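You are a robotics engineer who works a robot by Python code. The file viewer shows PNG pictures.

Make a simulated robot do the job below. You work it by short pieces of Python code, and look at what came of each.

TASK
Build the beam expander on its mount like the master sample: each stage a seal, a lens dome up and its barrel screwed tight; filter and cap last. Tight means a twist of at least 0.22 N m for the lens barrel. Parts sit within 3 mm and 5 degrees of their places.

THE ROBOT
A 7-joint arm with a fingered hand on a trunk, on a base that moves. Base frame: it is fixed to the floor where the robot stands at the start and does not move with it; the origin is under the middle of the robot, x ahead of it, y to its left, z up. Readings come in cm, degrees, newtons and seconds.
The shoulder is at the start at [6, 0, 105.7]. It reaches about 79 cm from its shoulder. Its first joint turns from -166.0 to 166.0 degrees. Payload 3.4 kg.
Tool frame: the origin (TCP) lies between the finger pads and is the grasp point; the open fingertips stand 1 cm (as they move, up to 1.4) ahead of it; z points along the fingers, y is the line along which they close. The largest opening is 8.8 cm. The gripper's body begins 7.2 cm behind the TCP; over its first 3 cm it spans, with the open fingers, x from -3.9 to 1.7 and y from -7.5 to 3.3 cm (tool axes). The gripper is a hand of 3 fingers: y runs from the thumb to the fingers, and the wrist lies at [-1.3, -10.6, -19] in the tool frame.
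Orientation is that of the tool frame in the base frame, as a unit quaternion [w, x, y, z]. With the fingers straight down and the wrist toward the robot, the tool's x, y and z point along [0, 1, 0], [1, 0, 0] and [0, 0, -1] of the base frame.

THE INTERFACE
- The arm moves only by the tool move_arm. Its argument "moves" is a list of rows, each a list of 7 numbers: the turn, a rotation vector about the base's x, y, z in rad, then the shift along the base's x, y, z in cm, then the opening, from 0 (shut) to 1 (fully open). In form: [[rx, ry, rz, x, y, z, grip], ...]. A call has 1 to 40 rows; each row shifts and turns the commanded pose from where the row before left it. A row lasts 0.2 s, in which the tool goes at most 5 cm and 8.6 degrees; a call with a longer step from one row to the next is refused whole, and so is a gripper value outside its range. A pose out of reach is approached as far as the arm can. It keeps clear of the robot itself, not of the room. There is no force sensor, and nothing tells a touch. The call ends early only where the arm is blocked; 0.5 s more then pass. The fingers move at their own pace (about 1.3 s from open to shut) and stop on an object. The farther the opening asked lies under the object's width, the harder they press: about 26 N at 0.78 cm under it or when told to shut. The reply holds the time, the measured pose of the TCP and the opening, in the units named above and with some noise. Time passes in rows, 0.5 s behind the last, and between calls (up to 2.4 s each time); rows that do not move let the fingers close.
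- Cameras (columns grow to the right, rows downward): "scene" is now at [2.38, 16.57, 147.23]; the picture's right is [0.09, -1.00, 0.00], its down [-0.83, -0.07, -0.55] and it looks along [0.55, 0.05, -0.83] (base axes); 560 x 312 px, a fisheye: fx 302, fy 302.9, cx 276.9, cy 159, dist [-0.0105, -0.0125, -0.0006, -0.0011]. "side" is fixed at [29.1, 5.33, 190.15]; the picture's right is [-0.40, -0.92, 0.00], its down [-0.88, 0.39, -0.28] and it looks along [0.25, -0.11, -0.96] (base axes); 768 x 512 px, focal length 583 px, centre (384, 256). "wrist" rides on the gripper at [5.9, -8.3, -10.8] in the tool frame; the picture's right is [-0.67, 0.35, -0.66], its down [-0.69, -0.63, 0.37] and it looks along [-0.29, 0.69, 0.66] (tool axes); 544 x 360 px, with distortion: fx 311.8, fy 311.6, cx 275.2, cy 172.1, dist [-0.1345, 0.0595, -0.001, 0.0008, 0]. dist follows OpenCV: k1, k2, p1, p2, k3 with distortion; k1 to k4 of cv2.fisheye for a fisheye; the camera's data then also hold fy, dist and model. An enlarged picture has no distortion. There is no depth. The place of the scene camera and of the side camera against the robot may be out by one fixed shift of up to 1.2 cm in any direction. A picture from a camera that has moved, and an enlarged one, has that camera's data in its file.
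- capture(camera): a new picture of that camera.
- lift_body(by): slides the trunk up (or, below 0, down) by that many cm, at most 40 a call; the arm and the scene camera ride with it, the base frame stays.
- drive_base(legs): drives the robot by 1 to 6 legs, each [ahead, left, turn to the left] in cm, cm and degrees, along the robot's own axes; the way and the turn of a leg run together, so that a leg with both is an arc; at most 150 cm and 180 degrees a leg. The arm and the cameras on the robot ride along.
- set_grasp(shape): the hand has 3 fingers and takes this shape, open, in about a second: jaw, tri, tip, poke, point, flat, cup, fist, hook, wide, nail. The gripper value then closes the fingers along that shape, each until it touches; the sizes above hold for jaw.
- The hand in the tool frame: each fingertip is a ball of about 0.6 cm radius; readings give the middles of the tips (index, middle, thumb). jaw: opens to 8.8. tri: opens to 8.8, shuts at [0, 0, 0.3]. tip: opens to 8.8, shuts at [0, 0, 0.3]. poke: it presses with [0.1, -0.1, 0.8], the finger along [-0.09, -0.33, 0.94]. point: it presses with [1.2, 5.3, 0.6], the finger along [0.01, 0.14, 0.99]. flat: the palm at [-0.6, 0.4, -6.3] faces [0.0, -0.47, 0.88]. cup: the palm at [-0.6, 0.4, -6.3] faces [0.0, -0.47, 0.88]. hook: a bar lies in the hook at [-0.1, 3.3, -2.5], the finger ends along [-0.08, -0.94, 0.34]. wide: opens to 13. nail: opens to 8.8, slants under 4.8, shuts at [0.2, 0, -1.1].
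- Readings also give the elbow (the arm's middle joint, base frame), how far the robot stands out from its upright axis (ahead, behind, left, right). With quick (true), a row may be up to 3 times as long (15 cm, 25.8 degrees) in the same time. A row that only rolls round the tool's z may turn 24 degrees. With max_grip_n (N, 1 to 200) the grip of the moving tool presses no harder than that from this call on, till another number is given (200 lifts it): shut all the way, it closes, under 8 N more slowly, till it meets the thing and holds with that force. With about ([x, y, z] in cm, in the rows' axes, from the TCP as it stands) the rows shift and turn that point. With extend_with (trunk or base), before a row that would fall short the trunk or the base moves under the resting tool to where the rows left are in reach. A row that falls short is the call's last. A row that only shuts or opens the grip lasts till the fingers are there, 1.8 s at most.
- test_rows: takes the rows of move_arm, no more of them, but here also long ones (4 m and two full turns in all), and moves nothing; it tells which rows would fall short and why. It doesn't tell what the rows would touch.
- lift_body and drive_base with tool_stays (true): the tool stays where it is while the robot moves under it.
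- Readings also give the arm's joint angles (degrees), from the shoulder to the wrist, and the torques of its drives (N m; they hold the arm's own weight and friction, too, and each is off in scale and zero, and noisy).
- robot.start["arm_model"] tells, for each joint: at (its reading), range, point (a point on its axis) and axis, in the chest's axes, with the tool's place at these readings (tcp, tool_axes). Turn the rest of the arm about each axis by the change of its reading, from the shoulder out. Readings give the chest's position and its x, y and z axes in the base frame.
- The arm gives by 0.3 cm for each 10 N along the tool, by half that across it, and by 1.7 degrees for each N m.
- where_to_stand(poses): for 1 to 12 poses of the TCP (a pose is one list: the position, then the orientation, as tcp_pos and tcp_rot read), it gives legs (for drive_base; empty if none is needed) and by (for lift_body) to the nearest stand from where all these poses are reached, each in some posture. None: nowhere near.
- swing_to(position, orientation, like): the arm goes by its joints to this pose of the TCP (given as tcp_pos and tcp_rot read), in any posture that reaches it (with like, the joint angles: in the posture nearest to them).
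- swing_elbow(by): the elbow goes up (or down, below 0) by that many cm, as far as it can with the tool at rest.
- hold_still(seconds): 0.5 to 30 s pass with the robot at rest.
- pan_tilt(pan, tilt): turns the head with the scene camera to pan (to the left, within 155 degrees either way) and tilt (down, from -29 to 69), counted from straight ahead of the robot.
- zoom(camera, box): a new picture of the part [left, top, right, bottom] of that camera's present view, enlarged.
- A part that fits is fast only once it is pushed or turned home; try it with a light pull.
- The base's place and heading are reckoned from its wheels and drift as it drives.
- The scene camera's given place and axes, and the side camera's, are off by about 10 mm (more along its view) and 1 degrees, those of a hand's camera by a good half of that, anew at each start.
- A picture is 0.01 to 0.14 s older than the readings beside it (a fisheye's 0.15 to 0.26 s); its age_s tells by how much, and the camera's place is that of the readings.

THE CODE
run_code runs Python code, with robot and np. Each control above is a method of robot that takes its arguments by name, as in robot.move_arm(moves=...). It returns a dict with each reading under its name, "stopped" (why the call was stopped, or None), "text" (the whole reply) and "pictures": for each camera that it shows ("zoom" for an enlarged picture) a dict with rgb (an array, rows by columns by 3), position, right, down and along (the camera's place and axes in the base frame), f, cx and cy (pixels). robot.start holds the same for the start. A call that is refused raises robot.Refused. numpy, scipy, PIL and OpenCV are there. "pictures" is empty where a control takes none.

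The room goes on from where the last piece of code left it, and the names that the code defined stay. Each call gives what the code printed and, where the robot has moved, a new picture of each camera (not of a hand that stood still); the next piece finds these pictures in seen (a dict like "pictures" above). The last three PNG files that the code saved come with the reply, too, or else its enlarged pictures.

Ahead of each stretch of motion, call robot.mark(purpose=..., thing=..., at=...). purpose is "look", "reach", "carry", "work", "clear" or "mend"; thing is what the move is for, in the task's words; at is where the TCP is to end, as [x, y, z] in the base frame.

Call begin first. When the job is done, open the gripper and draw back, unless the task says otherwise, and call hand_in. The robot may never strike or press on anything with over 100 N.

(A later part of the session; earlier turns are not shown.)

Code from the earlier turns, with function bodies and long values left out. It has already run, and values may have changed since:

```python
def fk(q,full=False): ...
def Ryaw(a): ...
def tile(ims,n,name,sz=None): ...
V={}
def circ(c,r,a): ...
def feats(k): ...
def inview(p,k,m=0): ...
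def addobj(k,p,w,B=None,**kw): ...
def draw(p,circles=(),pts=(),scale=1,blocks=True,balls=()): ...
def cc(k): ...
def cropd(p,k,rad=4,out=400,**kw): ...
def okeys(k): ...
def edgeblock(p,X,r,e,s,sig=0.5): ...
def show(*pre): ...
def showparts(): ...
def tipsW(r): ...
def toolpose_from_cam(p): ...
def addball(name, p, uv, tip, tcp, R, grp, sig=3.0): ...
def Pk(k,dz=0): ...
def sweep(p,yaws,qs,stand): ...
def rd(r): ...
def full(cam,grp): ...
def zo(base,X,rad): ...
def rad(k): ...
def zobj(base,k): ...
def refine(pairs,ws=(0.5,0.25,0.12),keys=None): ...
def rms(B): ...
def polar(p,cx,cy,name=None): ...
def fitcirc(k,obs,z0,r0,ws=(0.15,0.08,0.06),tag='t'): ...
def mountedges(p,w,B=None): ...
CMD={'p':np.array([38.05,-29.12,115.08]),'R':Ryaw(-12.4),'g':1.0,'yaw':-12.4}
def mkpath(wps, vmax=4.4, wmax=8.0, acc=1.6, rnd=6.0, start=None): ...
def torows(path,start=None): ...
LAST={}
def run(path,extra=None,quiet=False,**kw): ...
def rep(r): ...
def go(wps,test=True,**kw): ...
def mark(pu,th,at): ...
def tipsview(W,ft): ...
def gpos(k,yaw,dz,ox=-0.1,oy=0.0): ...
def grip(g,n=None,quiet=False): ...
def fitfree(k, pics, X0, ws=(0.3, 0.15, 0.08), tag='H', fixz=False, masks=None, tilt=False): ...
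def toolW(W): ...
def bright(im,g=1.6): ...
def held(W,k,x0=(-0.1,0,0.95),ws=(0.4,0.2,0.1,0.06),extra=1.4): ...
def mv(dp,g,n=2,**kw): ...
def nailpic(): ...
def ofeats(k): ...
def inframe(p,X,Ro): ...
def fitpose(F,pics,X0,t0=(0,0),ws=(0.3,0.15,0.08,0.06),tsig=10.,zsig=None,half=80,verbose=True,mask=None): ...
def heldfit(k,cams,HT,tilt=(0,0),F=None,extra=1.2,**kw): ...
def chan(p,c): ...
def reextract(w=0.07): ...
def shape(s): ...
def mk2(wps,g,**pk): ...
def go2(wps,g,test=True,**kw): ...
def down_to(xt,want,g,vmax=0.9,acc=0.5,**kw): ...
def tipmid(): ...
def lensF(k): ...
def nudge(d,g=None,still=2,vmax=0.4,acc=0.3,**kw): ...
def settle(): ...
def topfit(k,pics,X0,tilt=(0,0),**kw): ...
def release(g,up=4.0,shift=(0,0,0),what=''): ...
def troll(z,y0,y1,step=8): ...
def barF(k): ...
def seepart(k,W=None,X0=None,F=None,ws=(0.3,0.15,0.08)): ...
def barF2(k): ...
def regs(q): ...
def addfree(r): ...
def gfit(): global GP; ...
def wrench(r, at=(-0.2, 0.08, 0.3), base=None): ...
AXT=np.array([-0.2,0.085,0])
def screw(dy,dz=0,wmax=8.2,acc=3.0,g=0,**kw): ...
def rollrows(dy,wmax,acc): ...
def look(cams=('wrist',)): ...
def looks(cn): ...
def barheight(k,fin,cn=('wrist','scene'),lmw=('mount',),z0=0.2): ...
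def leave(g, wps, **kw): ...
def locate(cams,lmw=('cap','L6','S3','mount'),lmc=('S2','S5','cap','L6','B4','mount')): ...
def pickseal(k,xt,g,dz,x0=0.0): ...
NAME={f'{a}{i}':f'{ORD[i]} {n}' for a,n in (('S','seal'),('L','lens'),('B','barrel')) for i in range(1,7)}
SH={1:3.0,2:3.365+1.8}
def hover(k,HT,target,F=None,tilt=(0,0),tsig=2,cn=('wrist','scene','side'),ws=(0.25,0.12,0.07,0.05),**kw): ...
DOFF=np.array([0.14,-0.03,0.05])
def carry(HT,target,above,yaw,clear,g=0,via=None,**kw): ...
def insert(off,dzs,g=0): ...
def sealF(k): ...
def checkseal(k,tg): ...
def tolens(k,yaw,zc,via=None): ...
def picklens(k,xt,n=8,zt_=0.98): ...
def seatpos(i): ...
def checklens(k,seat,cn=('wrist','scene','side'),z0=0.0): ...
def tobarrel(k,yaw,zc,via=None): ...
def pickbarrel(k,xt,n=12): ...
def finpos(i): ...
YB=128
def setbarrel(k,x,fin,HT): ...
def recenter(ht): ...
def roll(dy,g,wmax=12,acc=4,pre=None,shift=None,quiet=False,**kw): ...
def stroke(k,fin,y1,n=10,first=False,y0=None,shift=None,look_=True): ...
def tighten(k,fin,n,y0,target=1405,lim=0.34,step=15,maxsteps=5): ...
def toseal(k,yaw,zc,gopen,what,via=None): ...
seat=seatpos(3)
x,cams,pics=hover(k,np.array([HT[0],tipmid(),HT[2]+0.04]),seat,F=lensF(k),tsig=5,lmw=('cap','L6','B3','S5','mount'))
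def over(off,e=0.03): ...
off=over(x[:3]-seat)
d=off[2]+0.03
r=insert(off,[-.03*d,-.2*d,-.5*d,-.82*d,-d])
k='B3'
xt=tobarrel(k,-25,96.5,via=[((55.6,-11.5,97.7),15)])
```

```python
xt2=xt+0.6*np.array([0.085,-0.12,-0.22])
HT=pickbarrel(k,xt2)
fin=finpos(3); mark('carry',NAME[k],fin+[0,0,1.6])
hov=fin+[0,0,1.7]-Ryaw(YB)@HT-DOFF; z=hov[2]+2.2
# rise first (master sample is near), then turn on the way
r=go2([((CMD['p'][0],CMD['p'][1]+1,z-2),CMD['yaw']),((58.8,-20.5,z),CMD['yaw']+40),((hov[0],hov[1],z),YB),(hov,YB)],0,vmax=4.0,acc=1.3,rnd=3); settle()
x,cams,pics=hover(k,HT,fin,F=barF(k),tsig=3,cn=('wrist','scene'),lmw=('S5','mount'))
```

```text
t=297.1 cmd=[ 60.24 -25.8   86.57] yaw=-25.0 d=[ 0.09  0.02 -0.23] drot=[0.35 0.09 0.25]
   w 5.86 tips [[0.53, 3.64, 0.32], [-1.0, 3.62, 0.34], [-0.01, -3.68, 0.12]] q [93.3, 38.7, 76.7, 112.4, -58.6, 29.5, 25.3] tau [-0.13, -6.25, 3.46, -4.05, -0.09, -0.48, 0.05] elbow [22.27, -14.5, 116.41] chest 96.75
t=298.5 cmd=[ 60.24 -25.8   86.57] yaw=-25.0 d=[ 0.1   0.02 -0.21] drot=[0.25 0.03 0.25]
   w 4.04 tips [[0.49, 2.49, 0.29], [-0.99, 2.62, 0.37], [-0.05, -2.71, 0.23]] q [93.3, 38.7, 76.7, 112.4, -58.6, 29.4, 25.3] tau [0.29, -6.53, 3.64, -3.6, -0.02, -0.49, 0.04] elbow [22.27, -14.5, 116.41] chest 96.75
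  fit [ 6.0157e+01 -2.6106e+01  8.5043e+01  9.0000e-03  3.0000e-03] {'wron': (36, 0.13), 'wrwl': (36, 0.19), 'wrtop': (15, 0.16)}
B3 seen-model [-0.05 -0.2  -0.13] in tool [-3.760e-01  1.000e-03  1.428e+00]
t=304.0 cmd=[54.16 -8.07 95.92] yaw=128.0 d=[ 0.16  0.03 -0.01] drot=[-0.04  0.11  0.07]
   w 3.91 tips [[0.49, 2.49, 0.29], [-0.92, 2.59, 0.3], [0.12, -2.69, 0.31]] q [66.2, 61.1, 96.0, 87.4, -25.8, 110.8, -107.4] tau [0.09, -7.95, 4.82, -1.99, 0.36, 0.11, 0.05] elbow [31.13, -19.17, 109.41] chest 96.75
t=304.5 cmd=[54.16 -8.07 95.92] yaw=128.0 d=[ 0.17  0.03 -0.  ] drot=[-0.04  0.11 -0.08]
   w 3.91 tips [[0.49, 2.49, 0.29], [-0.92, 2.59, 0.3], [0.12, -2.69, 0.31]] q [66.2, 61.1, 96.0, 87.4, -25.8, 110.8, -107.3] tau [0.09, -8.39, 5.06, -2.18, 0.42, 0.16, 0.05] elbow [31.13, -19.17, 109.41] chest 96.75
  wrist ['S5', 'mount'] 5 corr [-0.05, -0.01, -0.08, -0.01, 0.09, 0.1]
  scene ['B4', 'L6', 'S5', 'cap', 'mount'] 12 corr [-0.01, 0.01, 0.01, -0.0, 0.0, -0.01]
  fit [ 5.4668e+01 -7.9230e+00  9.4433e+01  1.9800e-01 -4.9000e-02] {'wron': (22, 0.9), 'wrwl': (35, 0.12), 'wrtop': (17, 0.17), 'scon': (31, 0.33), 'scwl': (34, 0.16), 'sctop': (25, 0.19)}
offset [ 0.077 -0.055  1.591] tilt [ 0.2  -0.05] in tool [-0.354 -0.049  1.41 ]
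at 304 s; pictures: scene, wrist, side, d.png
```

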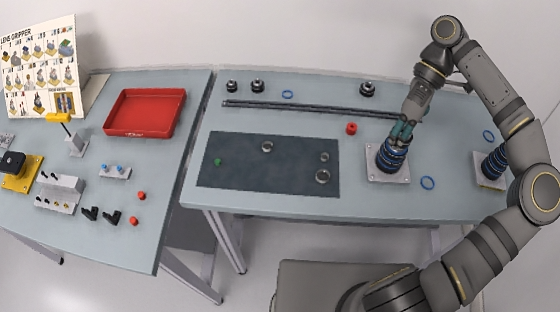

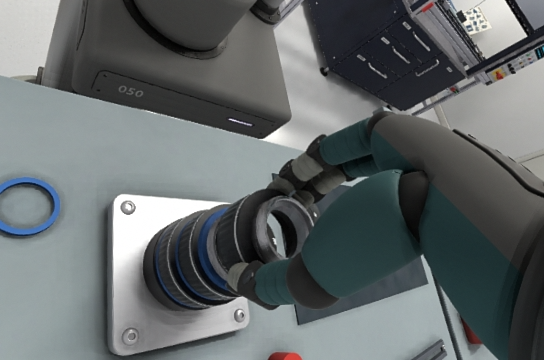

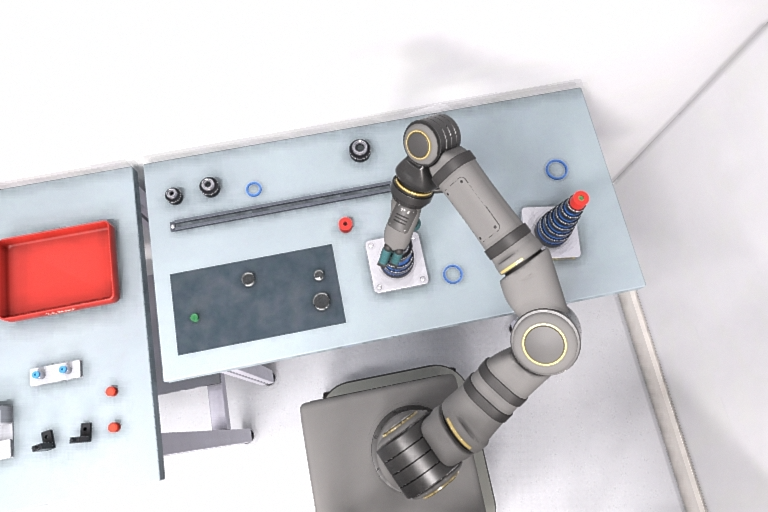

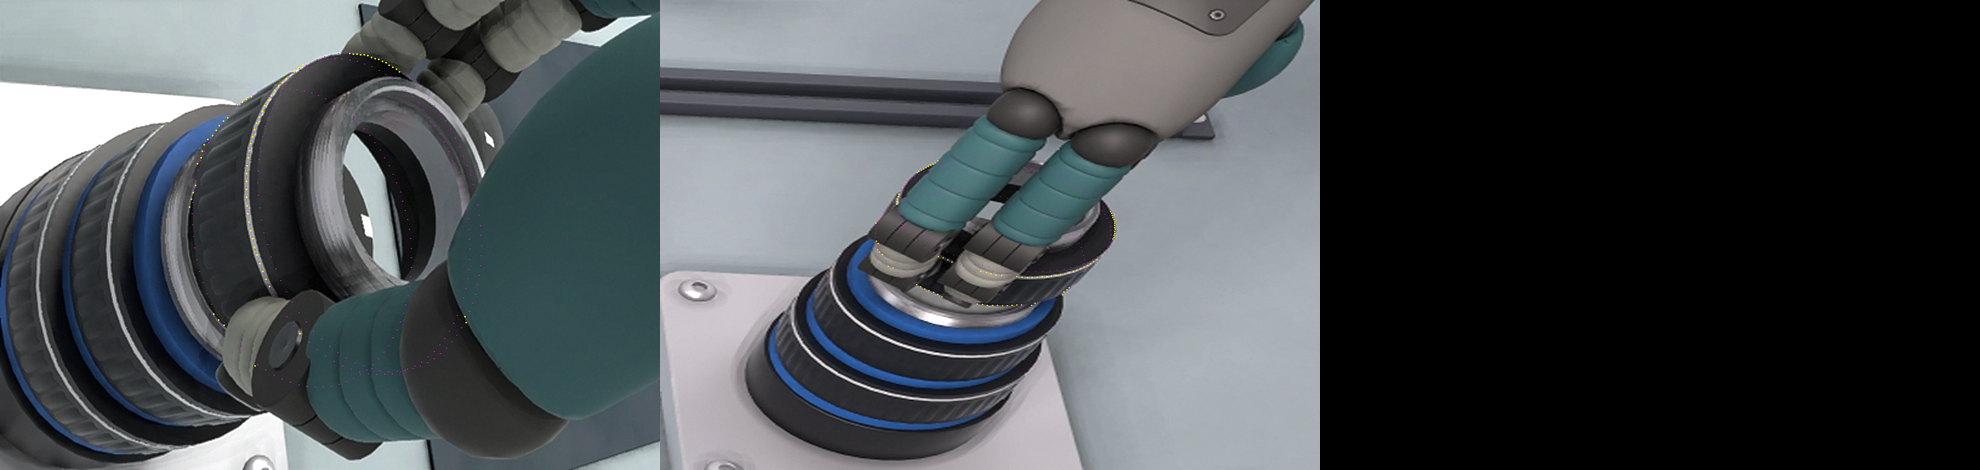

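```python
HT=np.array([-0.354,-0.049,1.41])
x,ht=setbarrel(k,x,fin,HT)
def canroll(y1,ht=None):
    ab=Ryaw(CMD['yaw'])@(AXT if ht is None else np.r_[ht[:2],0])
    rows=[[0,0,float(np.radians(d)),0,0,0,0.] for d in rollrows(y1-CMD['yaw'],12,4)]
    return robot.test_rows(moves=rows,about=[float(a) for a in ab])['text'][:300]
for y in (-190,-185,-175,-165): print(y,canroll(y,ht))
```

```text
t=305.9 cmd=[54.08 -8.02 94.41] yaw=128.0 d=[0.08 0.09 0.12] drot=[-0.15  0.07 -0.08]
   w 3.91 tips [[0.49, 2.49, 0.29], [-0.92, 2.59, 0.3], [0.12, -2.69, 0.31]] q [66.7, 62.0, 95.1, 89.2, -26.8, 109.1, -107.8] tau [-0.36, -7.22, 3.63, -2.05, -0.1, -0.42, -0.07] elbow [31.19, -19.32, 109.29] chest 96.76
   force [-1.6 -1.2  5.2] moment [-0.09 -0.01 -0.02] sd 0.04
t=306.4 cmd=[54.08 -8.02 94.41] yaw=128.0 d=[0.08 0.09 0.12] drot=[-0.15  0.07 -0.08]
   w 3.91 tips [[0.49, 2.49, 0.29], [-0.92, 2.59, 0.3], [0.12, -2.69, 0.31]] q [66.7, 62.0, 95.1, 89.2, -26.8, 109.1, -107.8] tau [-0.06, -7.65, 4.05, -1.72, -0.04, -0.36, -0.02] elbow [31.19, -19.32, 109.29] chest 96.76
  wrist ['S5', 'mount'] 5 corr [0.03, -0.0, -0.01, 0.02, 0.01, 0.06]
  scene ['B4', 'L6', 'S5', 'cap', 'mount'] 12 corr [-0.01, 0.01, 0.01, -0.0, -0.0, -0.01]
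  fit [ 5.4593e+01 -7.8690e+00  9.3188e+01 -2.3500e-01  4.5000e-02] {'wrwl': (35, 0.08), 'wrtop': (17, 0.25), 'scwl': (30, 0.09), 'sctop': (25, 0.18)}
offset [ 0.001 -0.001  0.346] tilt [-0.24  0.04] in tool [-0.331 -0.053  1.322]
-190 every row is in reach
fingertips at the last pose, as now bent (base frame): [[51.9, -8.2, 94.0], [52.0, -6.8, 94.0], [57.0, -8.7, 94.0]]
-185 every row is in reach
fingertips at the last pose, as now bent (base frame): [[51.9, -8.5, 94.0], [51.9, -7.1, 94.0], [57.1, -8.5, 94.0]]
-175 every row is in reach
fingertips at the last pose, as now bent (base frame): [[52.0, -8.9, 94.0], [51.8, -7.5, 94.0], [57.2, -8.1, 94.0]]
-165 every row is in reach
fingertips at the last pose, as now bent (base frame): [[52.3, -9.3, 94.0], [51.8, -8.0, 94.0], [57.2, -7.6, 94.0]]
at 306 s; pictures: scene, wrist, side, d.png
```

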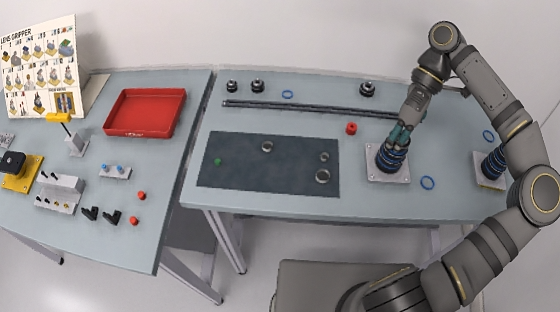

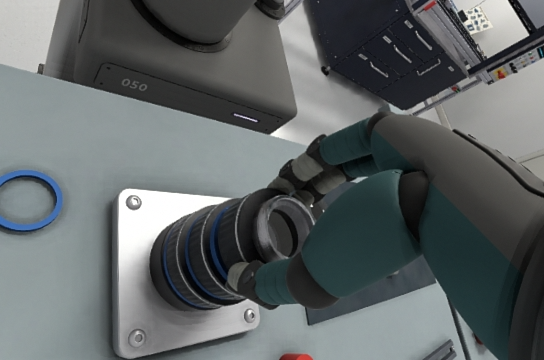

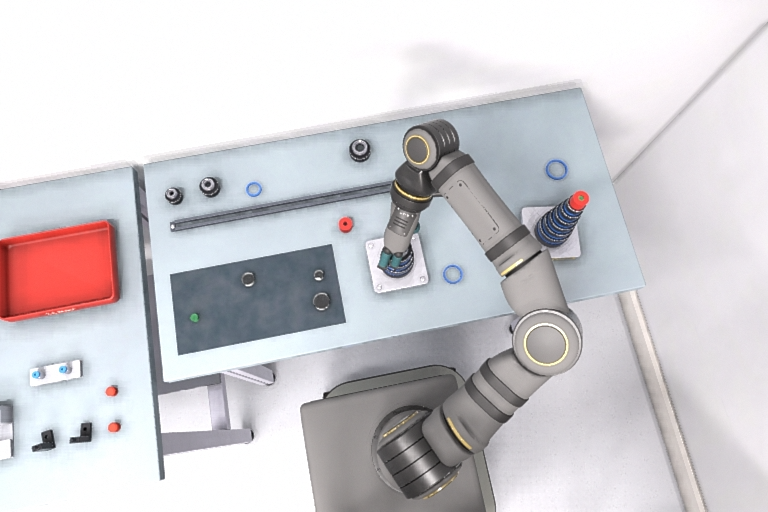

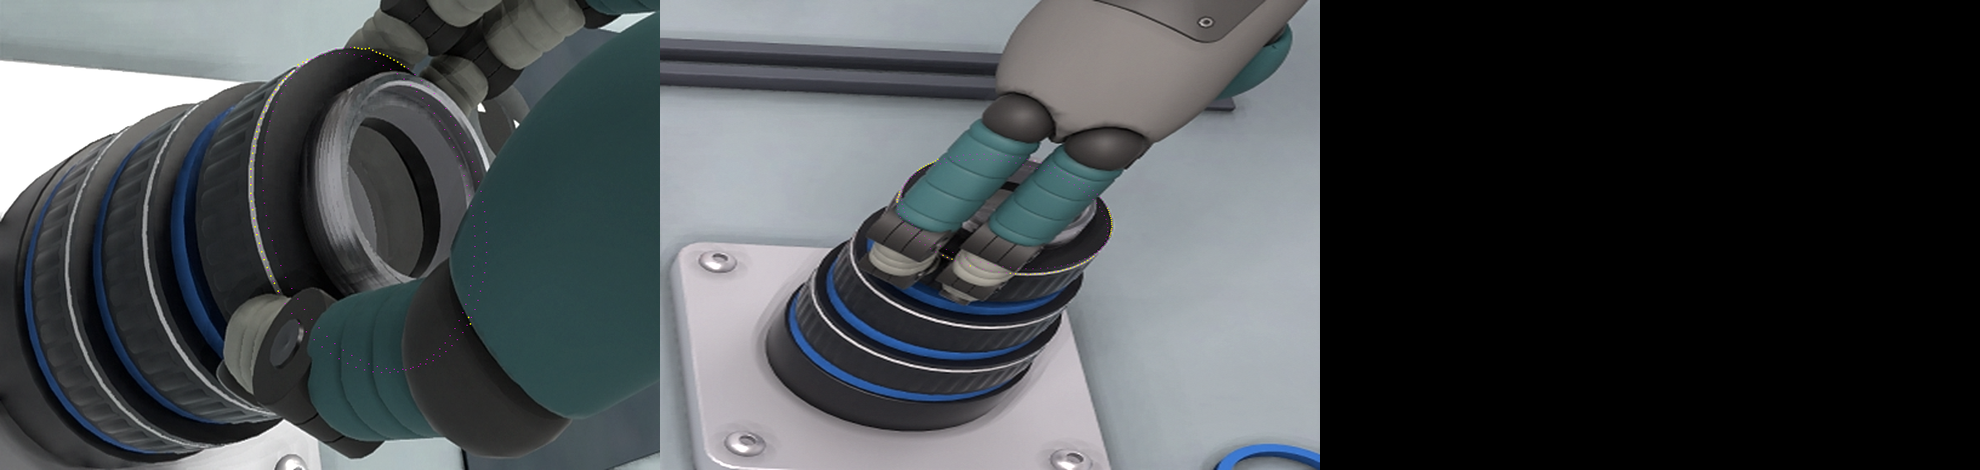

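```python
mark('work',NAME[k],fin+[0,0,1.4])
w,h=stroke(k,fin,-180,first=True,shift=recenter(ht))
assert 0.18<h<0.34
for i in range(3):
    w,h=stroke(k,fin,-180,y0=128,n=10)
    if w[5]>0.2: break
```

```text
axis shift [ 0.07  0.05 -0.  ]
t=312.5 cmd=[54.39 -8.14 94.41] yaw=-180.0 d=[ 0.14  0.08 -0.03] drot=[ 0.08  0.08 -0.  ]
   w 3.9 tips [[0.49, 2.49, 0.29], [-0.92, 2.59, 0.3], [0.12, -2.69, 0.31]] q [133.9, -34.0, 116.1, 88.6, 10.6, 108.0, 145.5] tau [-0.46, 6.85, -2.63, -4.34, 0.45, 0.48, 0.0] elbow [38.36, 8.76, 117.38] chest 96.82
   force [-2.4 -1.5  0.3] moment [-0.04 -0.01  0.08] sd 0.04
turned 308.0
  wrist ['S5', 'mount'] 5 corr [-0.04, -0.03, 0.01, -0.01, -0.03, 0.24]
   wrist height above final 0.271 {'H:wl@702': 0.11}
  back q [65.5, 69.6, 101.0, 89.3, -32.5, 112.2, -102.1]
t=326.0 cmd=[54.39 -8.14 94.41] yaw=-180.0 d=[ 0.13  0.02 -0.15] drot=[-0.41  0.08  0.16]
   w 3.93 tips [[0.46, 2.49, 0.34], [-0.87, 2.64, 0.4], [0.08, -2.72, 0.27]] q [134.2, -33.6, 117.1, 88.7, 10.1, 107.7, 146.3] tau [-0.64, 7.56, -2.61, -4.98, 0.45, 0.43, -0.02] elbow [38.45, 8.32, 117.57] chest 96.83
   force [-2.5 -2.6 -1.6] moment [-0.04 -0.01  0.05] sd 0.04
turned 616.0
  wrist ['S5', 'mount'] 5 corr [-0.07, 0.02, 0.07, 0.03, 0.06, 0.18]
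   wrist height above final 0.173 {'H:wl@706': 0.2}
  back q [65.5, 70.1, 101.5, 89.5, -32.9, 112.4, -101.5]
t=339.6 cmd=[54.39 -8.14 94.41] yaw=-180.0 d=[ 0.21 -0.04 -0.04] drot=[-0.16  0.16  0.08]
   w 3.9 tips [[0.49, 2.52, 0.34], [-0.91, 2.56, 0.28], [0.08, -2.67, 0.17]] q [133.8, -34.2, 116.0, 88.6, 10.6, 107.9, 145.6] tau [-1.2, 7.4, -3.08, -4.76, 0.34, 0.51, -0.01] elbow [38.65, 8.69, 117.13] chest 96.78
   force [-2.3 -2.1 -1.9] moment [-0.03  0.    0.04] sd 0.04
turned 924.0
  wrist ['S5', 'mount'] 5 corr [-0.07, 0.03, 0.05, 0.04, 0.08, 0.1]
   wrist height above final 0.098 {'H:wl@710': 0.1}
  back q [65.5, 69.5, 101.1, 89.3, -32.5, 112.3, -102.0]
t=352.6 cmd=[54.39 -8.14 94.41] yaw=-180.0 d=[ 0.16  0.05 -0.07] drot=[-0.16 -0.    0.65]
   w 3.87 tips [[0.52, 2.51, 0.48], [-0.87, 2.64, 0.4], [0.12, -2.64, 0.15]] q [133.6, -34.2, 116.0, 88.7, 10.5, 107.7, 145.3] tau [-0.47, 7.48, -3.1, -5.17, 0.32, 0.37, 0.03] elbow [38.49, 8.72, 117.65] chest 96.74
   force [-1.7 -3.  -2.3] moment [-0.04 -0.01  0.08] sd 0.04
turned 1232.0
  wrist ['S5', 'mount'] 5 corr [-0.04, -0.01, 0.01, 0.0, 0.01, 0.08]
   wrist height above final 0.024 {'H:wl@714': 0.09}
at 353 s; pictures: scene, wrist, side, d.png
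```

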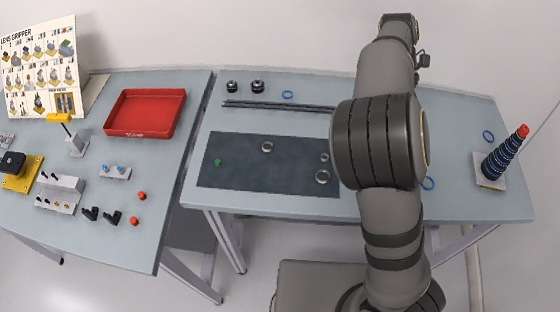

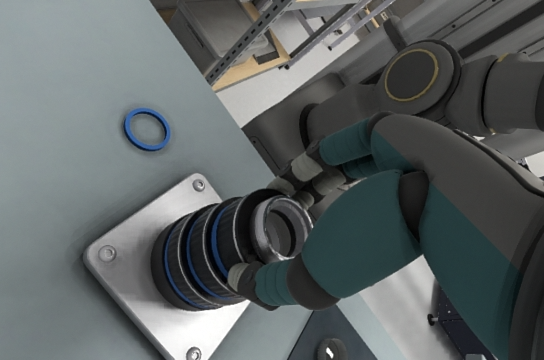

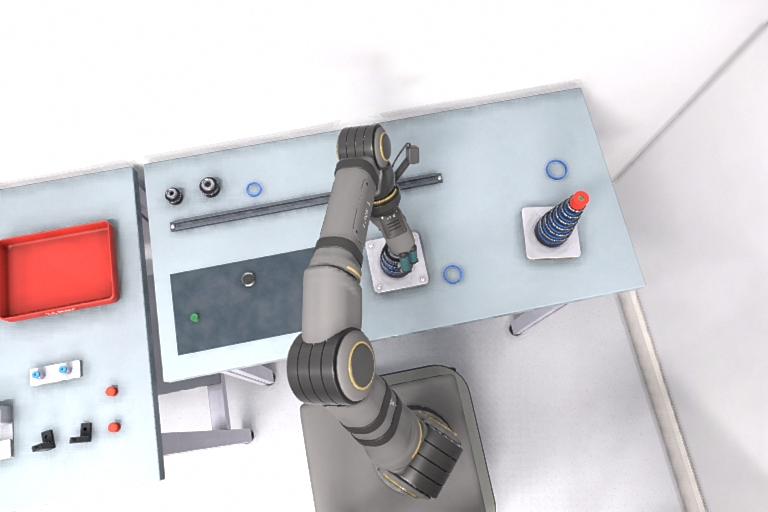

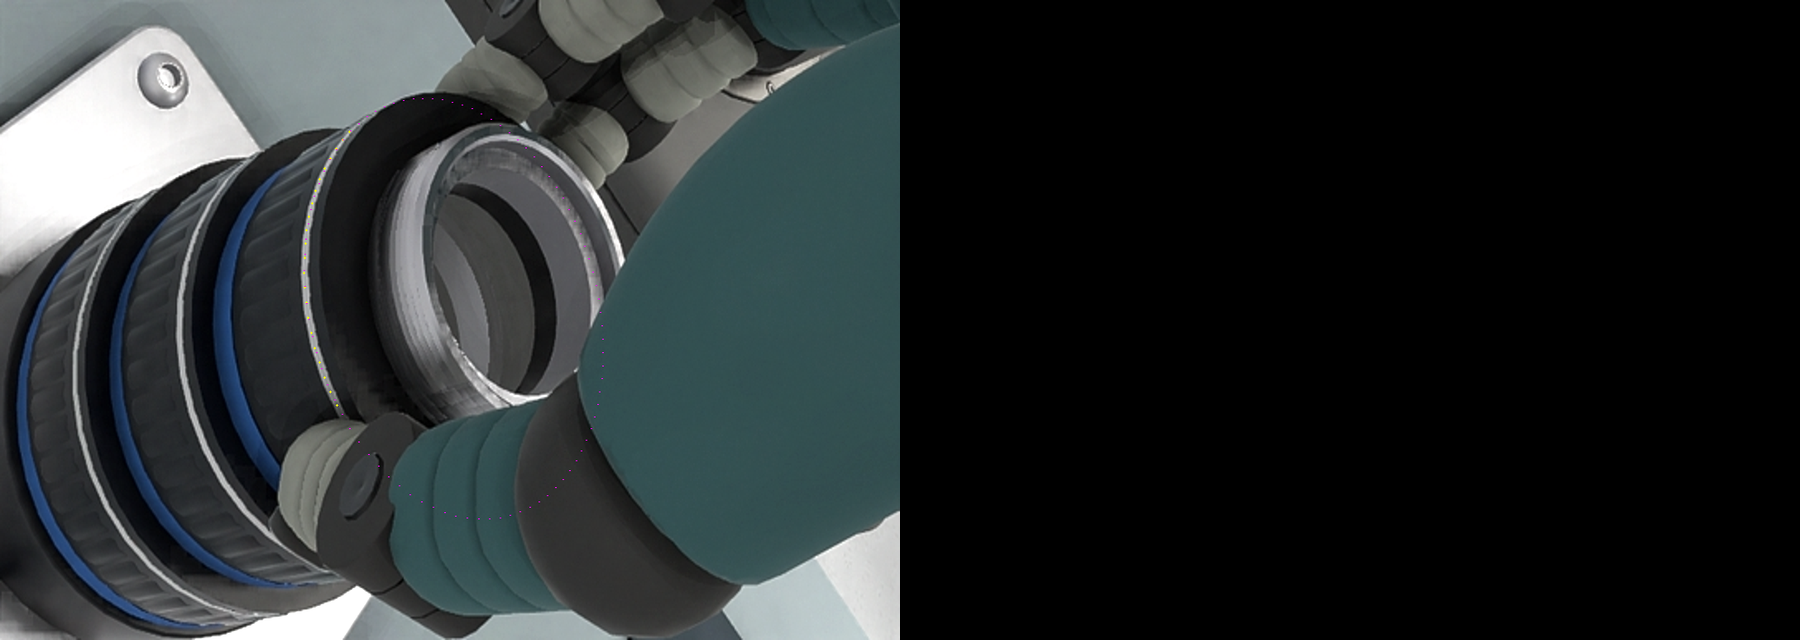

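```python
w,h=tighten(k,fin,18,120,target=1415)
```

```text
back q [67.5, 73.8, 104.8, 91.2, -34.5, 109.9, -93.2]
t=364.2 cmd=[54.76 -7.7  94.41] yaw=-63.0 d=[ 0.21 -0.04  0.  ] drot=[-0.14  0.08  0.43]
   w 3.64 tips [[0.48, 2.32, 0.34], [-0.99, 2.46, 0.35], [-0.09, -2.73, 0.28]] q [124.4, 22.7, 140.8, 130.7, -55.8, 63.5, 91.8] tau [0.98, 1.37, 0.84, -4.88, -0.34, 0.63, 0.13] elbow [19.21, -4.1, 121.9] chest 96.7
   force [-2.5 -0.4 -1.8] moment [-0.   -0.01  0.2 ] sd 0.04
turned 1415.0
   force [-1.1 -2.2 -2.6] moment [-0.02 -0.02  0.27] sd 0.04
   tau7 0.21 turned 1430.0
   force [-0.8 -1.7 -2. ] moment [-0.01 -0.01  0.33] sd 0.04
   tau7 0.27 turned 1445.0
   force [-0.2 -2.5  0.3] moment [ 0.01 -0.01  0.33] sd 0.04
   tau7 0.26 turned 1460.0
   force [-1.1 -2.4 -2.4] moment [ 0.   -0.01  0.39] sd 0.04
   tau7 0.3 turned 1475.0
  wrist ['S5', 'mount'] 3 corr [-0.08, -0.11, -0.0, -0.05, -0.03, 0.19]
  scene ['cap', 'mount'] 3 corr [0.0, 0.0, -0.0, 0.0, 0.01, 0.0]
   wrist height above final -0.036 {'H:wl@722': 0.17}
   scene height above final -0.038 {'H:wl@723': 0.04}
at 370 s; pictures: scene, wrist, side, d.png
```

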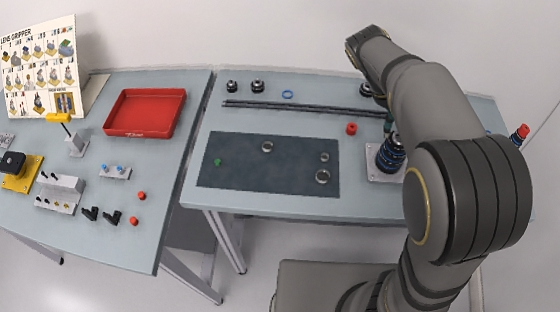

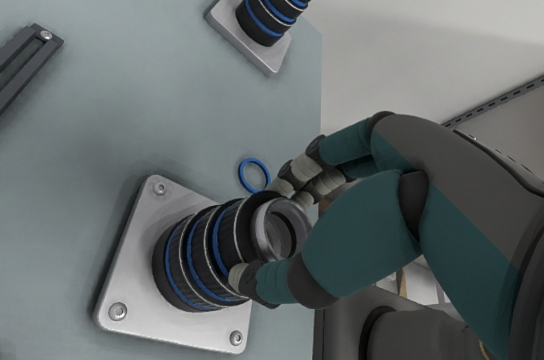

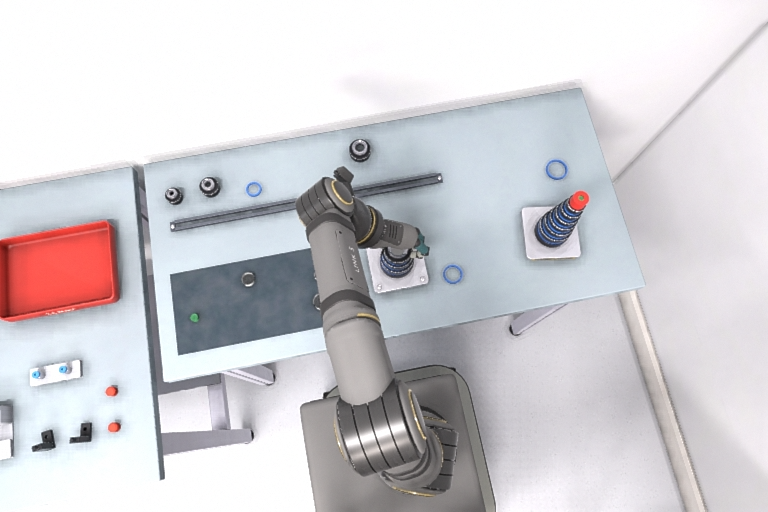

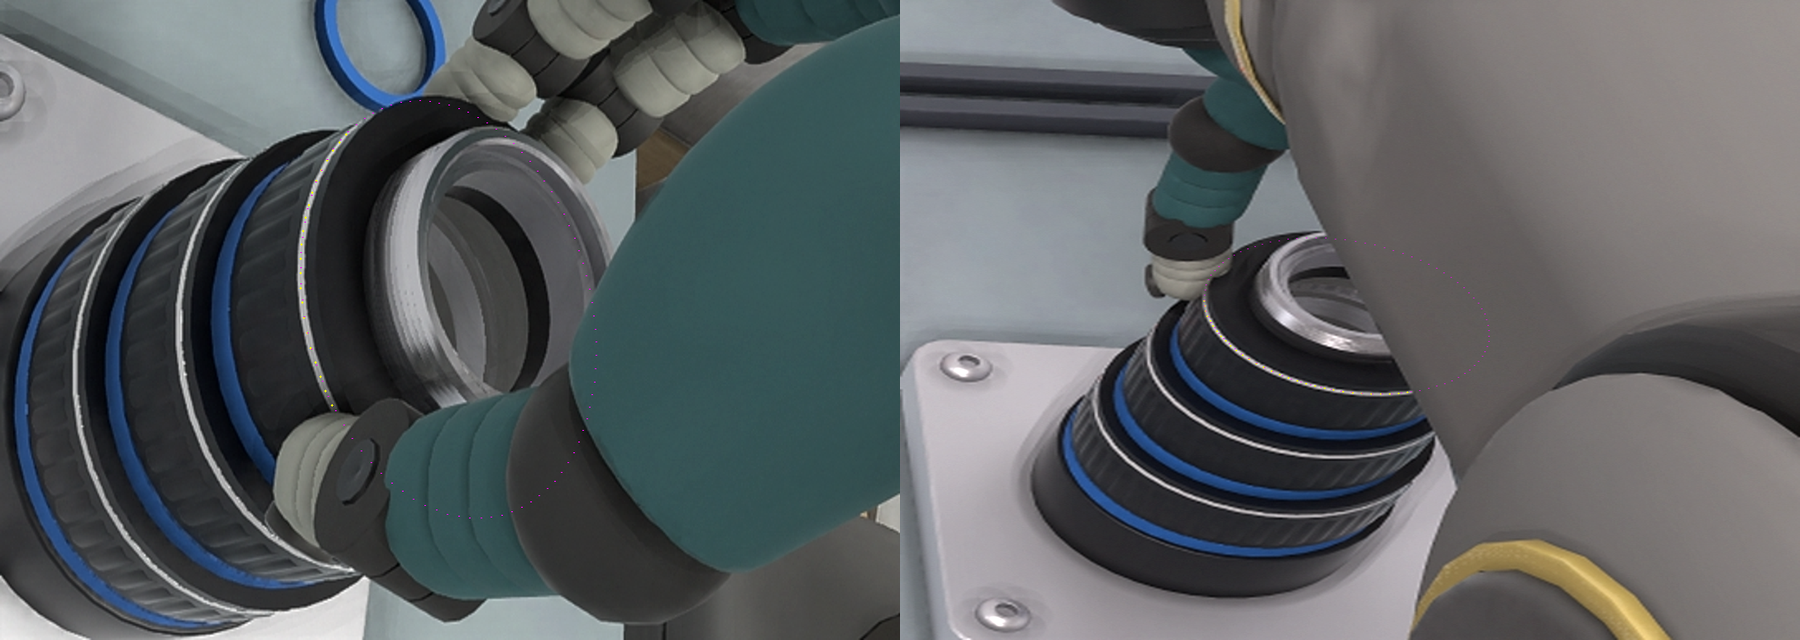

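```python
SH[4]=SH[3]+0.4-0.037+1.8
def toseal(k,yaw,zc,gopen,what,via=None,zd=None):
    mark('clear',what,[CMD['p'][0],CMD['p'][1],zc]); grip(gopen,quiet=True)
    gs=gpos(k,yaw,-0.45,ox=0.02,oy=-0.06)-DOFF*[1,1,0]; mark('reach',NAME[k],gs)
    r=go2([((CMD['p'][0],CMD['p'][1],zc),CMD['yaw'])]+(via or [])+[((gs[0],gs[1],zd or zc-2),yaw),(gs+[0,0,3.2],yaw)],gopen,rnd=3); addfree(r)
    shape('nail'); xt,im,W,pz=seepart(k); tile([bright(im)],1,'d.png',(816,537)); return xt
k='S4'
xt=toseal(k,-108,99.5,(2*rad('B3')+1.5)/8.8,NAME['B3'],via=[((59.5,-24,99.5),-113)],zd=96)
def armclear(r,X,top):
    t,R,pts,axs=fk(np.array(r['joint angles']),True); P=np.vstack([pts,t]); out=[]
    for a,b in zip(P[:-1],P[1:]):
        s=np.linspace(0,1,30)[:,None]; Q=a+(b-a)*s; d=np.hypot(np.hypot(Q[:,0]-X[0],Q[:,1]-X[1]),np.maximum(0,Q[:,2]-top)); out.append(d.min().round(1))
    return P.round(1),out
print(armclear(LAST['r'],(48.6,-36.5),103.2))
```

```text
would fall short: row 10, 11 (row 10: joint 1 at its end (1 is at the shoulder); short by 4.0 cm and 1.0 degrees; another posture of the arm reaches the last pose; with extend_with the robot looks for a place from which the rows are in reach)
fingertips at the last pose, as now bent (base frame): [[58.8, -47.5, 87.3], [57.5, -47.0, 87.3], [60.6, -40.2, 87.4]]
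Traceback (most recent call last):
  File "code101", line 8, in <module>
    xt=toseal(k,-108,99.5,(2*rad('B3')+1.5)/8.8,NAME['B3'],via=[((59.5,-24,99.5),-113)],zd=96)
  File "code101", line 5, in toseal
    r=go2([((CMD['p'][0],CMD['p'][1],zc),CMD['yaw'])]+(via or [])+[((gs[0],gs[1],zd or zc-2),yaw),(gs+[0,0,3.2],yaw)],gopen,rnd=3); addfree(r)
  File "code44", line 28, in go2
    if not t.startswith('every row is in reach'): print(t); raise RuntimeError('not in reach')
                                                            ^^^^^^^^^^^^^^^^^^^^^^^^^^^^^^^^^^
RuntimeError: not in reach
at 371 s; pictures: scene, wrist, side
```

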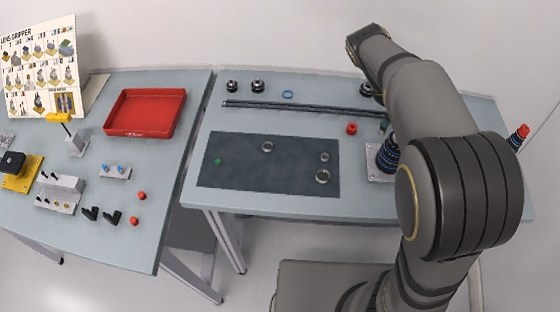

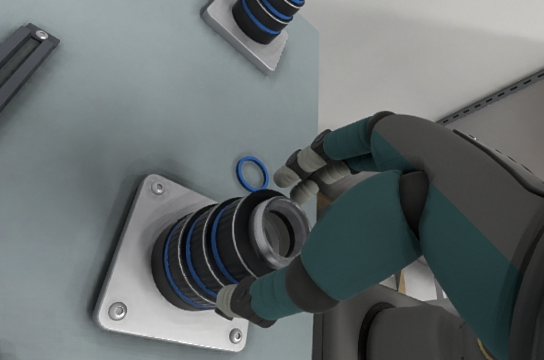

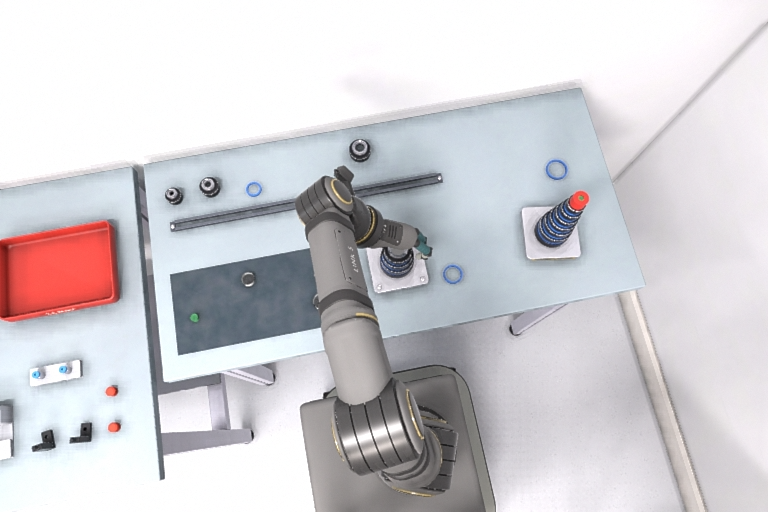

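```python
def armclear(r,X,top):
    t,R,pts,axs=fk(np.array(r['joint angles']),True); P=np.vstack([pts,t]); out=[]
    for a,b in zip(P[:-1],P[1:]):
        s=np.linspace(0,1,30)[:,None]; Q=a+(b-a)*s; d=np.hypot(np.hypot(Q[:,0]-X[0],Q[:,1]-X[1]),np.maximum(0,Q[:,2]-top)); out.append(d.min().round(1))
    return P.round(1),out
print(LAST['r']['joint angles'],LAST['r']['elbow'],CMD)
print(armclear(LAST['r'],(48.6,-36.5),103.2))
print(robot.start['arm_model'])
def tst(wps,g,**pk):
    path=mk2(wps,g,**pk); t=robot.test_rows(moves=torows(path)[:40]); return len(path),t['text'][:260]
go_=CMD['g']
for yaw in (-108,-100,-90):
  for zc,via in ((99.5,((59.5,-24,99.5),yaw)),(98,((59.5,-22,97),yaw)),(98,((61,-20,95),yaw)),(98,((61,-20,95),-123)),(98,((63,-18,93),-115))):
    gs=gpos(k,yaw,-0.45,ox=0.02,oy=-0.06)-DOFF*[1,1,0]
    print(yaw,zc,via,tst([((CMD['p'][0],CMD['p'][1],zc),CMD['yaw']),via,((gs[0],gs[1],92),yaw),(gs+[0,0,3.2],yaw)],go_,rnd=3))
```

```text
[111.4, -11.5, 117.2, 107.2, -23.1, 84.6, 120.7] [29.93, 6.42, 121.89] {'p': array([54.69035936, -8.03208301, 94.40883873]), 'R': array([[ 0.83867057, -0.54463904,  0.        ],
       [-0.54463904, -0.83867057,  0.        ],
       [ 0.        ,  0.        , -1.        ]]), 'g': np.float64(0.705148063457958), 'yaw': np.float64(-123.0), 'shape': 'jaw'}
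(array([[  6.1,  -0. , -15.3],
       [  6.1,  -0. ,   0. ],
       [  6.7,   1.4,   7.7],
       [ 11.4,   5.1,  25.2],
       [ 21.8,   6.2,  24.6],
       [ 41.4,   6.9,  16.6],
       [ 40. ,   2.9,  11. ],
       [ 39. ,  -3.5,  -2.4]]), [np.float64(56.0), np.float64(56.0), np.float64(55.8), np.float64(50.4), np.float64(44.0), np.float64(40.4), np.float64(34.3)])
{'at': [8.74, -14.59, -51.67, 100.7, 21.77, 70.8, -65.4], 'range': [[-164.0, 164.0], [-84.0, 118.0], [-147.0, 147.0], [2.0, 147.0], [-164.0, 164.0], [-115.0, 115.0], [-172.0, 172.0]], 'point': [[6.08, -0.01, -15.32], [6.09, -0.02, 0.03], [4.15, 0.28, 7.59], [1.25, -1.99, 25.77], [5.81, -10.95, 28.86], [16.62, -29.09, 28.29], [20.83, -29.08, 22.7]], 'axis': [[-0.0008, 0.0002, -1.0], [0.152, 0.9884, 0.0], [-0.2481, 0.0381, 0.968], [0.8448, 0.4975, 0.1969], [0.5119, -0.8586, -0.0267], [0.7267, 0.4163, 0.5464], [0.6009, 0.0001, -0.7993]], 'slides': [False, False, False, False, False, False, False], 'tcp': [27.19, -27.81, 9.3], 'tool_axes': [[-0.0001, 1.0, 0.0001], [1.0, 0.0001, -0.0011], [-0.0011, 0.0001, -1.0]]}
-108 99.5 ((59.5, -24, 99.5), -108) (14, 'would fall short: row 10, 11, 12 (row 10: joint 1 at its end (1 is at the shoulder); short by 0.3 cm and 0.0 degrees; another posture of the arm reaches the last pose; with extend_with the robot looks for a place from which the rows are in reach)\nfingertips at')
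-108 98 ((59.5, -22, 97), -108) (13, 'would fall short: row 10, 11 (row 10: joint 1 at its end (1 is at the shoulder); short by 3.5 cm and 0.0 degrees; another posture of the arm reaches the last pose; with extend_with the robot looks for a place from which the rows are in reach)\nfingertips at the')
-108 98 ((61, -20, 95), -108) (13, 'would fall short: row 10, 11 (row 10: joint 1 at its end (1 is at the shoulder); short by 3.1 cm and 0.0 degrees; another posture of the arm reaches the last pose; with extend_with the robot looks for a place from which the rows are in reach)\nfingertips at the')
-108 98 ((61, -20, 95), -123) (13, 'would fall short: row 10, 11 (row 10: joint 1 at its end (1 is at the shoulder); short by 3.8 cm and 2.0 degrees; another posture of the arm reaches the last pose; with extend_with the robot looks for a place from which the rows are in reach)\nfingertips at the')
-108 98 ((63, -18, 93), -115) (13, 'would fall short: row 10, 11 (row 10: joint 1 at its end (1 is at the shoulder); short by 3.1 cm and 1.0 degrees; another posture of the arm reaches the last pose; with extend_with the robot looks for a place from which the rows are in reach)\nfingertips at the')
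-100 99.5 ((59.5, -24, 99.5), -100) (14, 'would fall short: row 11, 12 (row 11: joint 1 at its end (1 is at the shoulder); short by 3.4 cm and 0.0 degrees; another posture of the arm reaches the last pose; with extend_with the robot looks for a place from which the rows are in reach)\nfingertips at the')
-100 98 ((59.5, -22, 97), -100) (13, 'would fall short: row 10, 11 (row 10: joint 1 at its end (1 is at the shoulder); short by 2.5 cm and 0.0 degrees; another posture of the arm reaches the last pose; with extend_with the robot looks for a place from which the rows are in reach)\nfingertips at the')
-100 98 ((61, -20, 95), -100) (13, 'would fall short: row 10, 11 (row 10: joint 1 at its end (1 is at the shoulder); short by 2.2 cm and 0.0 degrees; another posture of the arm reaches the last pose; with extend_with the robot looks for a place from which the rows are in reach)\nfingertips at the')
-100 98 ((61, -20, 95), -123) (13, 'would fall short: row 10, 11 (row 10: joint 1 at its end (1 is at the shoulder); short by 2.9 cm and 3.0 degrees; another posture of the arm reaches the last pose; with extend_with the robot looks for a place from which the rows are in reach)\nfingertips at the')
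-100 98 ((63, -18, 93), -115) (13, 'would fall short: row 10, 11 (row 10: joint 1 at its end (1 is at the shoulder); short by 2.2 cm and 1.0 degrees; another posture of the arm reaches the last pose; with extend_with the robot looks for a place from which the rows are in reach)\nfingertips at the')
-90 99.5 ((59.5, -24, 99.5), -90) (14, 'would fall short: row 11, 12 (row 11: joint 1 at its end (1 is at the shoulder); short by 2.5 cm and 0.0 degrees; another posture of the arm reaches the last pose; with extend_with the robot looks for a place from which the rows are in reach)\nfingertips at the')
-90 98 ((59.5, -22, 97), -90) (14, 'would fall short: row 11, 12 (row 11: joint 1 at its end (1 is at the shoulder); short by 2.0 cm and 0.0 degrees; another posture of the arm reaches the last pose; with extend_with the robot looks for a place from which the rows are in reach)\nfingertips at the')
-90 98 ((61, -20, 95), -90) (14, 'would fall short: row 11, 12 (row 11: joint 1 at its end (1 is at the shoulder); short by 1.6 cm and 0.0 degrees; another posture of the arm reaches the last pose; with extend_with the robot looks for a place from which the rows are in reach)\nfingertips at the')
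-90 98 ((61, -20, 95), -123) (13, 'would fall short: row 10, 11 (row 10: joint 1 at its end (1 is at the shoulder); short by 1.9 cm and 2.0 degrees; another posture of the arm reaches the last pose; with extend_with the robot looks for a place from which the rows are in reach)\nfingertips at the')
-90 98 ((63, -18, 93), -115) (13, 'would fall short: row 10, 11 (row 10: joint 1 at its end (1 is at the shoulder); short by 1.5 cm and 1.0 degrees; another posture of the arm reaches the last pose; with extend_with the robot looks for a place from which the rows are in reach)\nfingertips at the')
at 371 s; pictures: scene, wrist, side
```

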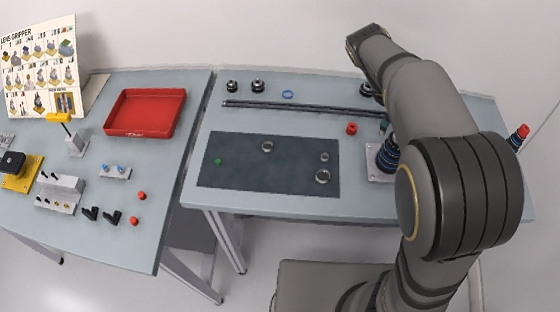

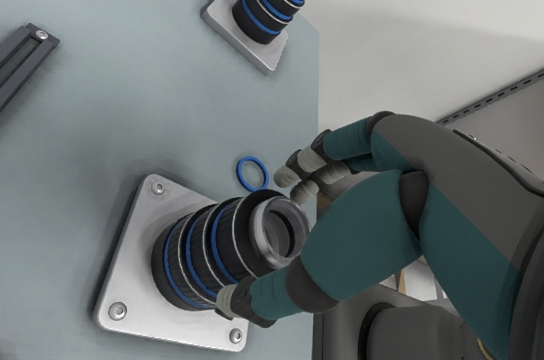

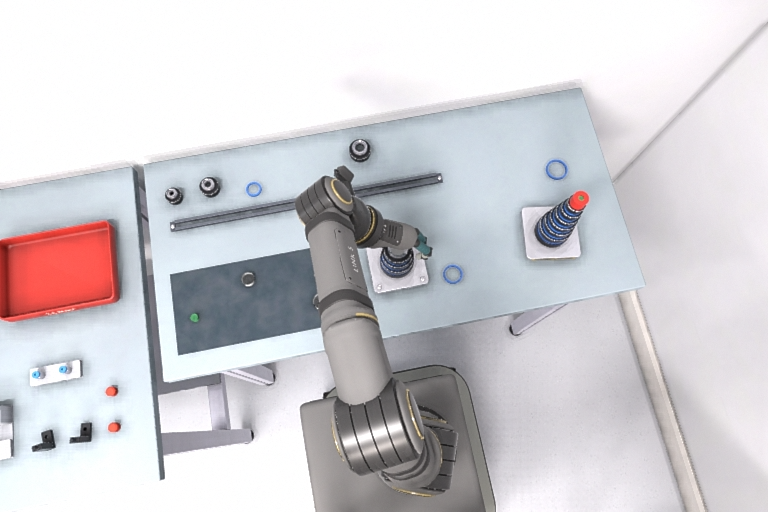

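```python
def tst(wps,g,**pk):
    path=mk2(wps,g,**pk); t=robot.test_rows(moves=torows(path)[:40]); return len(path),t['text'].split('\n')[0][:130]
for yaw in (-108,-95):
  gs=gpos(k,yaw,-0.45,ox=0.02,oy=-0.06)-DOFF*[1,1,0]
  for vm in (4.5,3.0):
   for zc,via in ((99,((59.5,-24,99),yaw)),(99,((56,-14,99),-75)),(99,((56.5,-16,99),-60)),(99,((58,-22,98),-80))):
    print(yaw,vm,zc,via,tst([((CMD['p'][0],CMD['p'][1],zc),CMD['yaw']),via,((gs[0],gs[1],94),yaw),(gs+[0,0,3.2],yaw),(gs,yaw)],go_,rnd=3,vmax=vm))
```

```text
-108 4.5 99 ((59.5, -24, 99), -108) (14, 'would fall short: row 10, 11 (row 10: joint 1 at its end (1 is at the shoulder); short by 4.5 cm and 0.0 degrees; another posture ')
-108 4.5 99 ((56, -14, 99), -75) (18, 'every row is in reach')
-108 4.5 99 ((56.5, -16, 99), -60) (20, 'every row is in reach')
-108 4.5 99 ((58, -22, 98), -80) (16, 'would fall short: row 12, 13 (row 12: joint 1 at its end (1 is at the shoulder); short by 3.3 cm and 4.0 degrees; another posture ')
-108 3.0 99 ((59.5, -24, 99), -108) (19, 'would fall short: row 13, 14, 15 (row 13: joint 1 at its end (1 is at the shoulder); short by 1.4 cm and 0.0 degrees; another post')
-108 3.0 99 ((56, -14, 99), -75) (22, 'every row is in reach')
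-108 3.0 99 ((56.5, -16, 99), -60) (23, 'every row is in reach')
-108 3.0 99 ((58, -22, 98), -80) (19, 'would fall short: row 14, 15, 16 (row 14: joint 1 at its end (1 is at the shoulder); short by 2.6 cm and 3.0 degrees; another post')
-95 4.5 99 ((59.5, -24, 99), -95) (14, 'would fall short: row 10, 11 (row 10: joint 1 at its end (1 is at the shoulder); short by 3.0 cm and 0.0 degrees; another posture ')
-95 4.5 99 ((56, -14, 99), -75) (18, 'every row is in reach')
-95 4.5 99 ((56.5, -16, 99), -60) (20, 'every row is in reach')
-95 4.5 99 ((58, -22, 98), -80) (16, 'would fall short: row 12, 13 (row 12: joint 1 at its end (1 is at the shoulder); short by 2.6 cm and 2.0 degrees; another posture ')
-95 3.0 99 ((59.5, -24, 99), -95) (19, 'would fall short: row 14, 15 (row 14: joint 1 at its end (1 is at the shoulder); short by 2.7 cm and 0.0 degrees; another posture ')
-95 3.0 99 ((56, -14, 99), -75) (22, 'every row is in reach')
-95 3.0 99 ((56.5, -16, 99), -60) (23, 'every row is in reach')
-95 3.0 99 ((58, -22, 98), -80) (19, 'would fall short: row 14, 15, 16 (row 14: joint 1 at its end (1 is at the shoulder); short by 1.9 cm and 1.0 degrees; another post')
at 371 s; pictures: scene, wrist, side
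```

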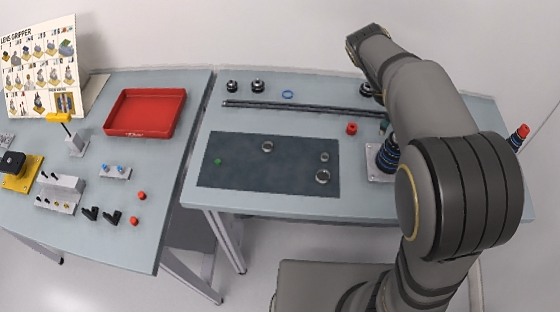

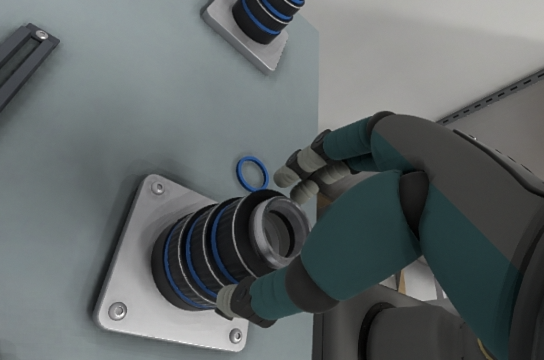

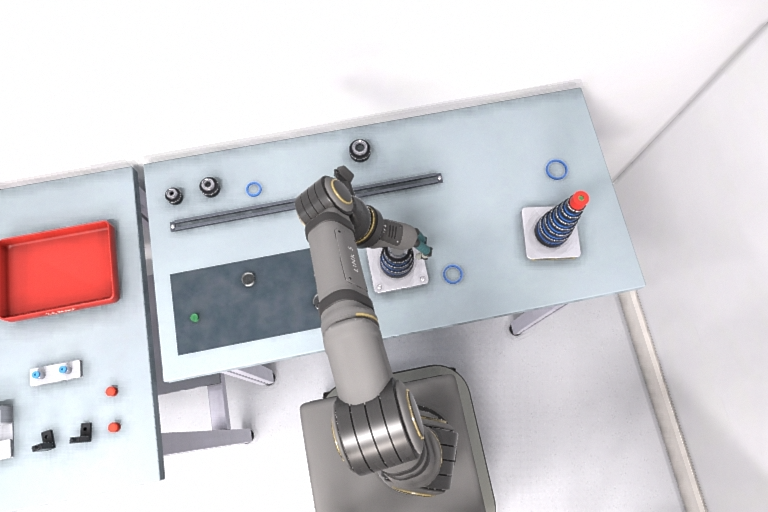

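```python
yaw=-105
gs=gpos(k,yaw,-0.45,ox=0.02,oy=-0.06)-DOFF*[1,1,0]; mark('reach',NAME[k],gs)
r=go2([((CMD['p'][0],CMD['p'][1],99),CMD['yaw']),((56.3,-14,99),-75),((gs[0],gs[1],95),yaw),(gs+[0,0,3.2],yaw)],CMD['g'],rnd=3); addfree(r)
def armclear(r,X,top):
    t,R,pts,axs=fk(np.array(r['joint angles']),True); P=np.vstack([pts,t])
    A=np.array(r['chest axes']) if 'chest axes' in r else None
    if A is None: A=np.array([r[k_] for k_ in r if k_.startswith('chest') and 'axis' in k_])
    P=np.array(r['chest position'])+P@A; out=[]
    for a,b in zip(P[:-1],P[1:]):
        s=np.linspace(0,1,30)[:,None]; Q=a+(b-a)*s; d=np.hypot(np.hypot(Q[:,0]-X[0],Q[:,1]-X[1]),np.maximum(0,Q[:,2]-top)); out.append(float(d.min().round(1)))
    return P.round(1),out
print([k_ for k_ in r if k_.startswith('chest')])
shape('nail'); xt,im,W,pz=seepart(k); tile([bright(im)],1,'d.png',(816,537))
print(armclear(LAST['r'],(48.6,-36.5),103.2))
```

```text
t=375.4 cmd=[ 59.32 -43.78  87.86] yaw=-105.0 d=[ 0.12 -0.07 -0.14] drot=[ 0.11 -0.01  0.05]
   w 6.39 tips [[0.54, 3.75, 0.43], [-0.93, 3.75, 0.36], [0.02, -3.77, 0.3]] q [56.5, 55.2, 49.9, 60.8, -77.3, 74.9, 87.5] tau [-0.16, -11.82, 2.53, -4.04, -0.39, -0.14, 0.06] elbow [34.16, -17.8, 109.79] chest 96.68
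['chest position', 'chest axes']
  fit [ 5.9515e+01 -4.3659e+01  8.5063e+01 -1.0000e-03  5.0000e-03] {'wrof': (60, 0.27), 'wron': (60, 0.49), 'wrif': (60, 0.34), 'wrin': (60, 0.33)}
S4 seen-model [ 0.02  0.1  -0.05] in tool [-0.145 -0.174  2.664]
(array([[ 23.5,   2.5,  81.4],
       [ 23.5,   2.5,  96.7],
       [ 25.8,  -3.5, 101.2],
       [ 34.1, -17.7, 109.7],
       [ 42.3, -24.2, 110.5],
       [ 60.9, -33.4, 106.7],
       [ 59.8, -37.4, 101.1],
       [ 59.4, -43.9,  87.7]]), [46.4, 40.1, 24.7, 15.6, 9.7, 11.3, 11.3])
at 377 s; pictures: scene, wrist, side, d.png
```

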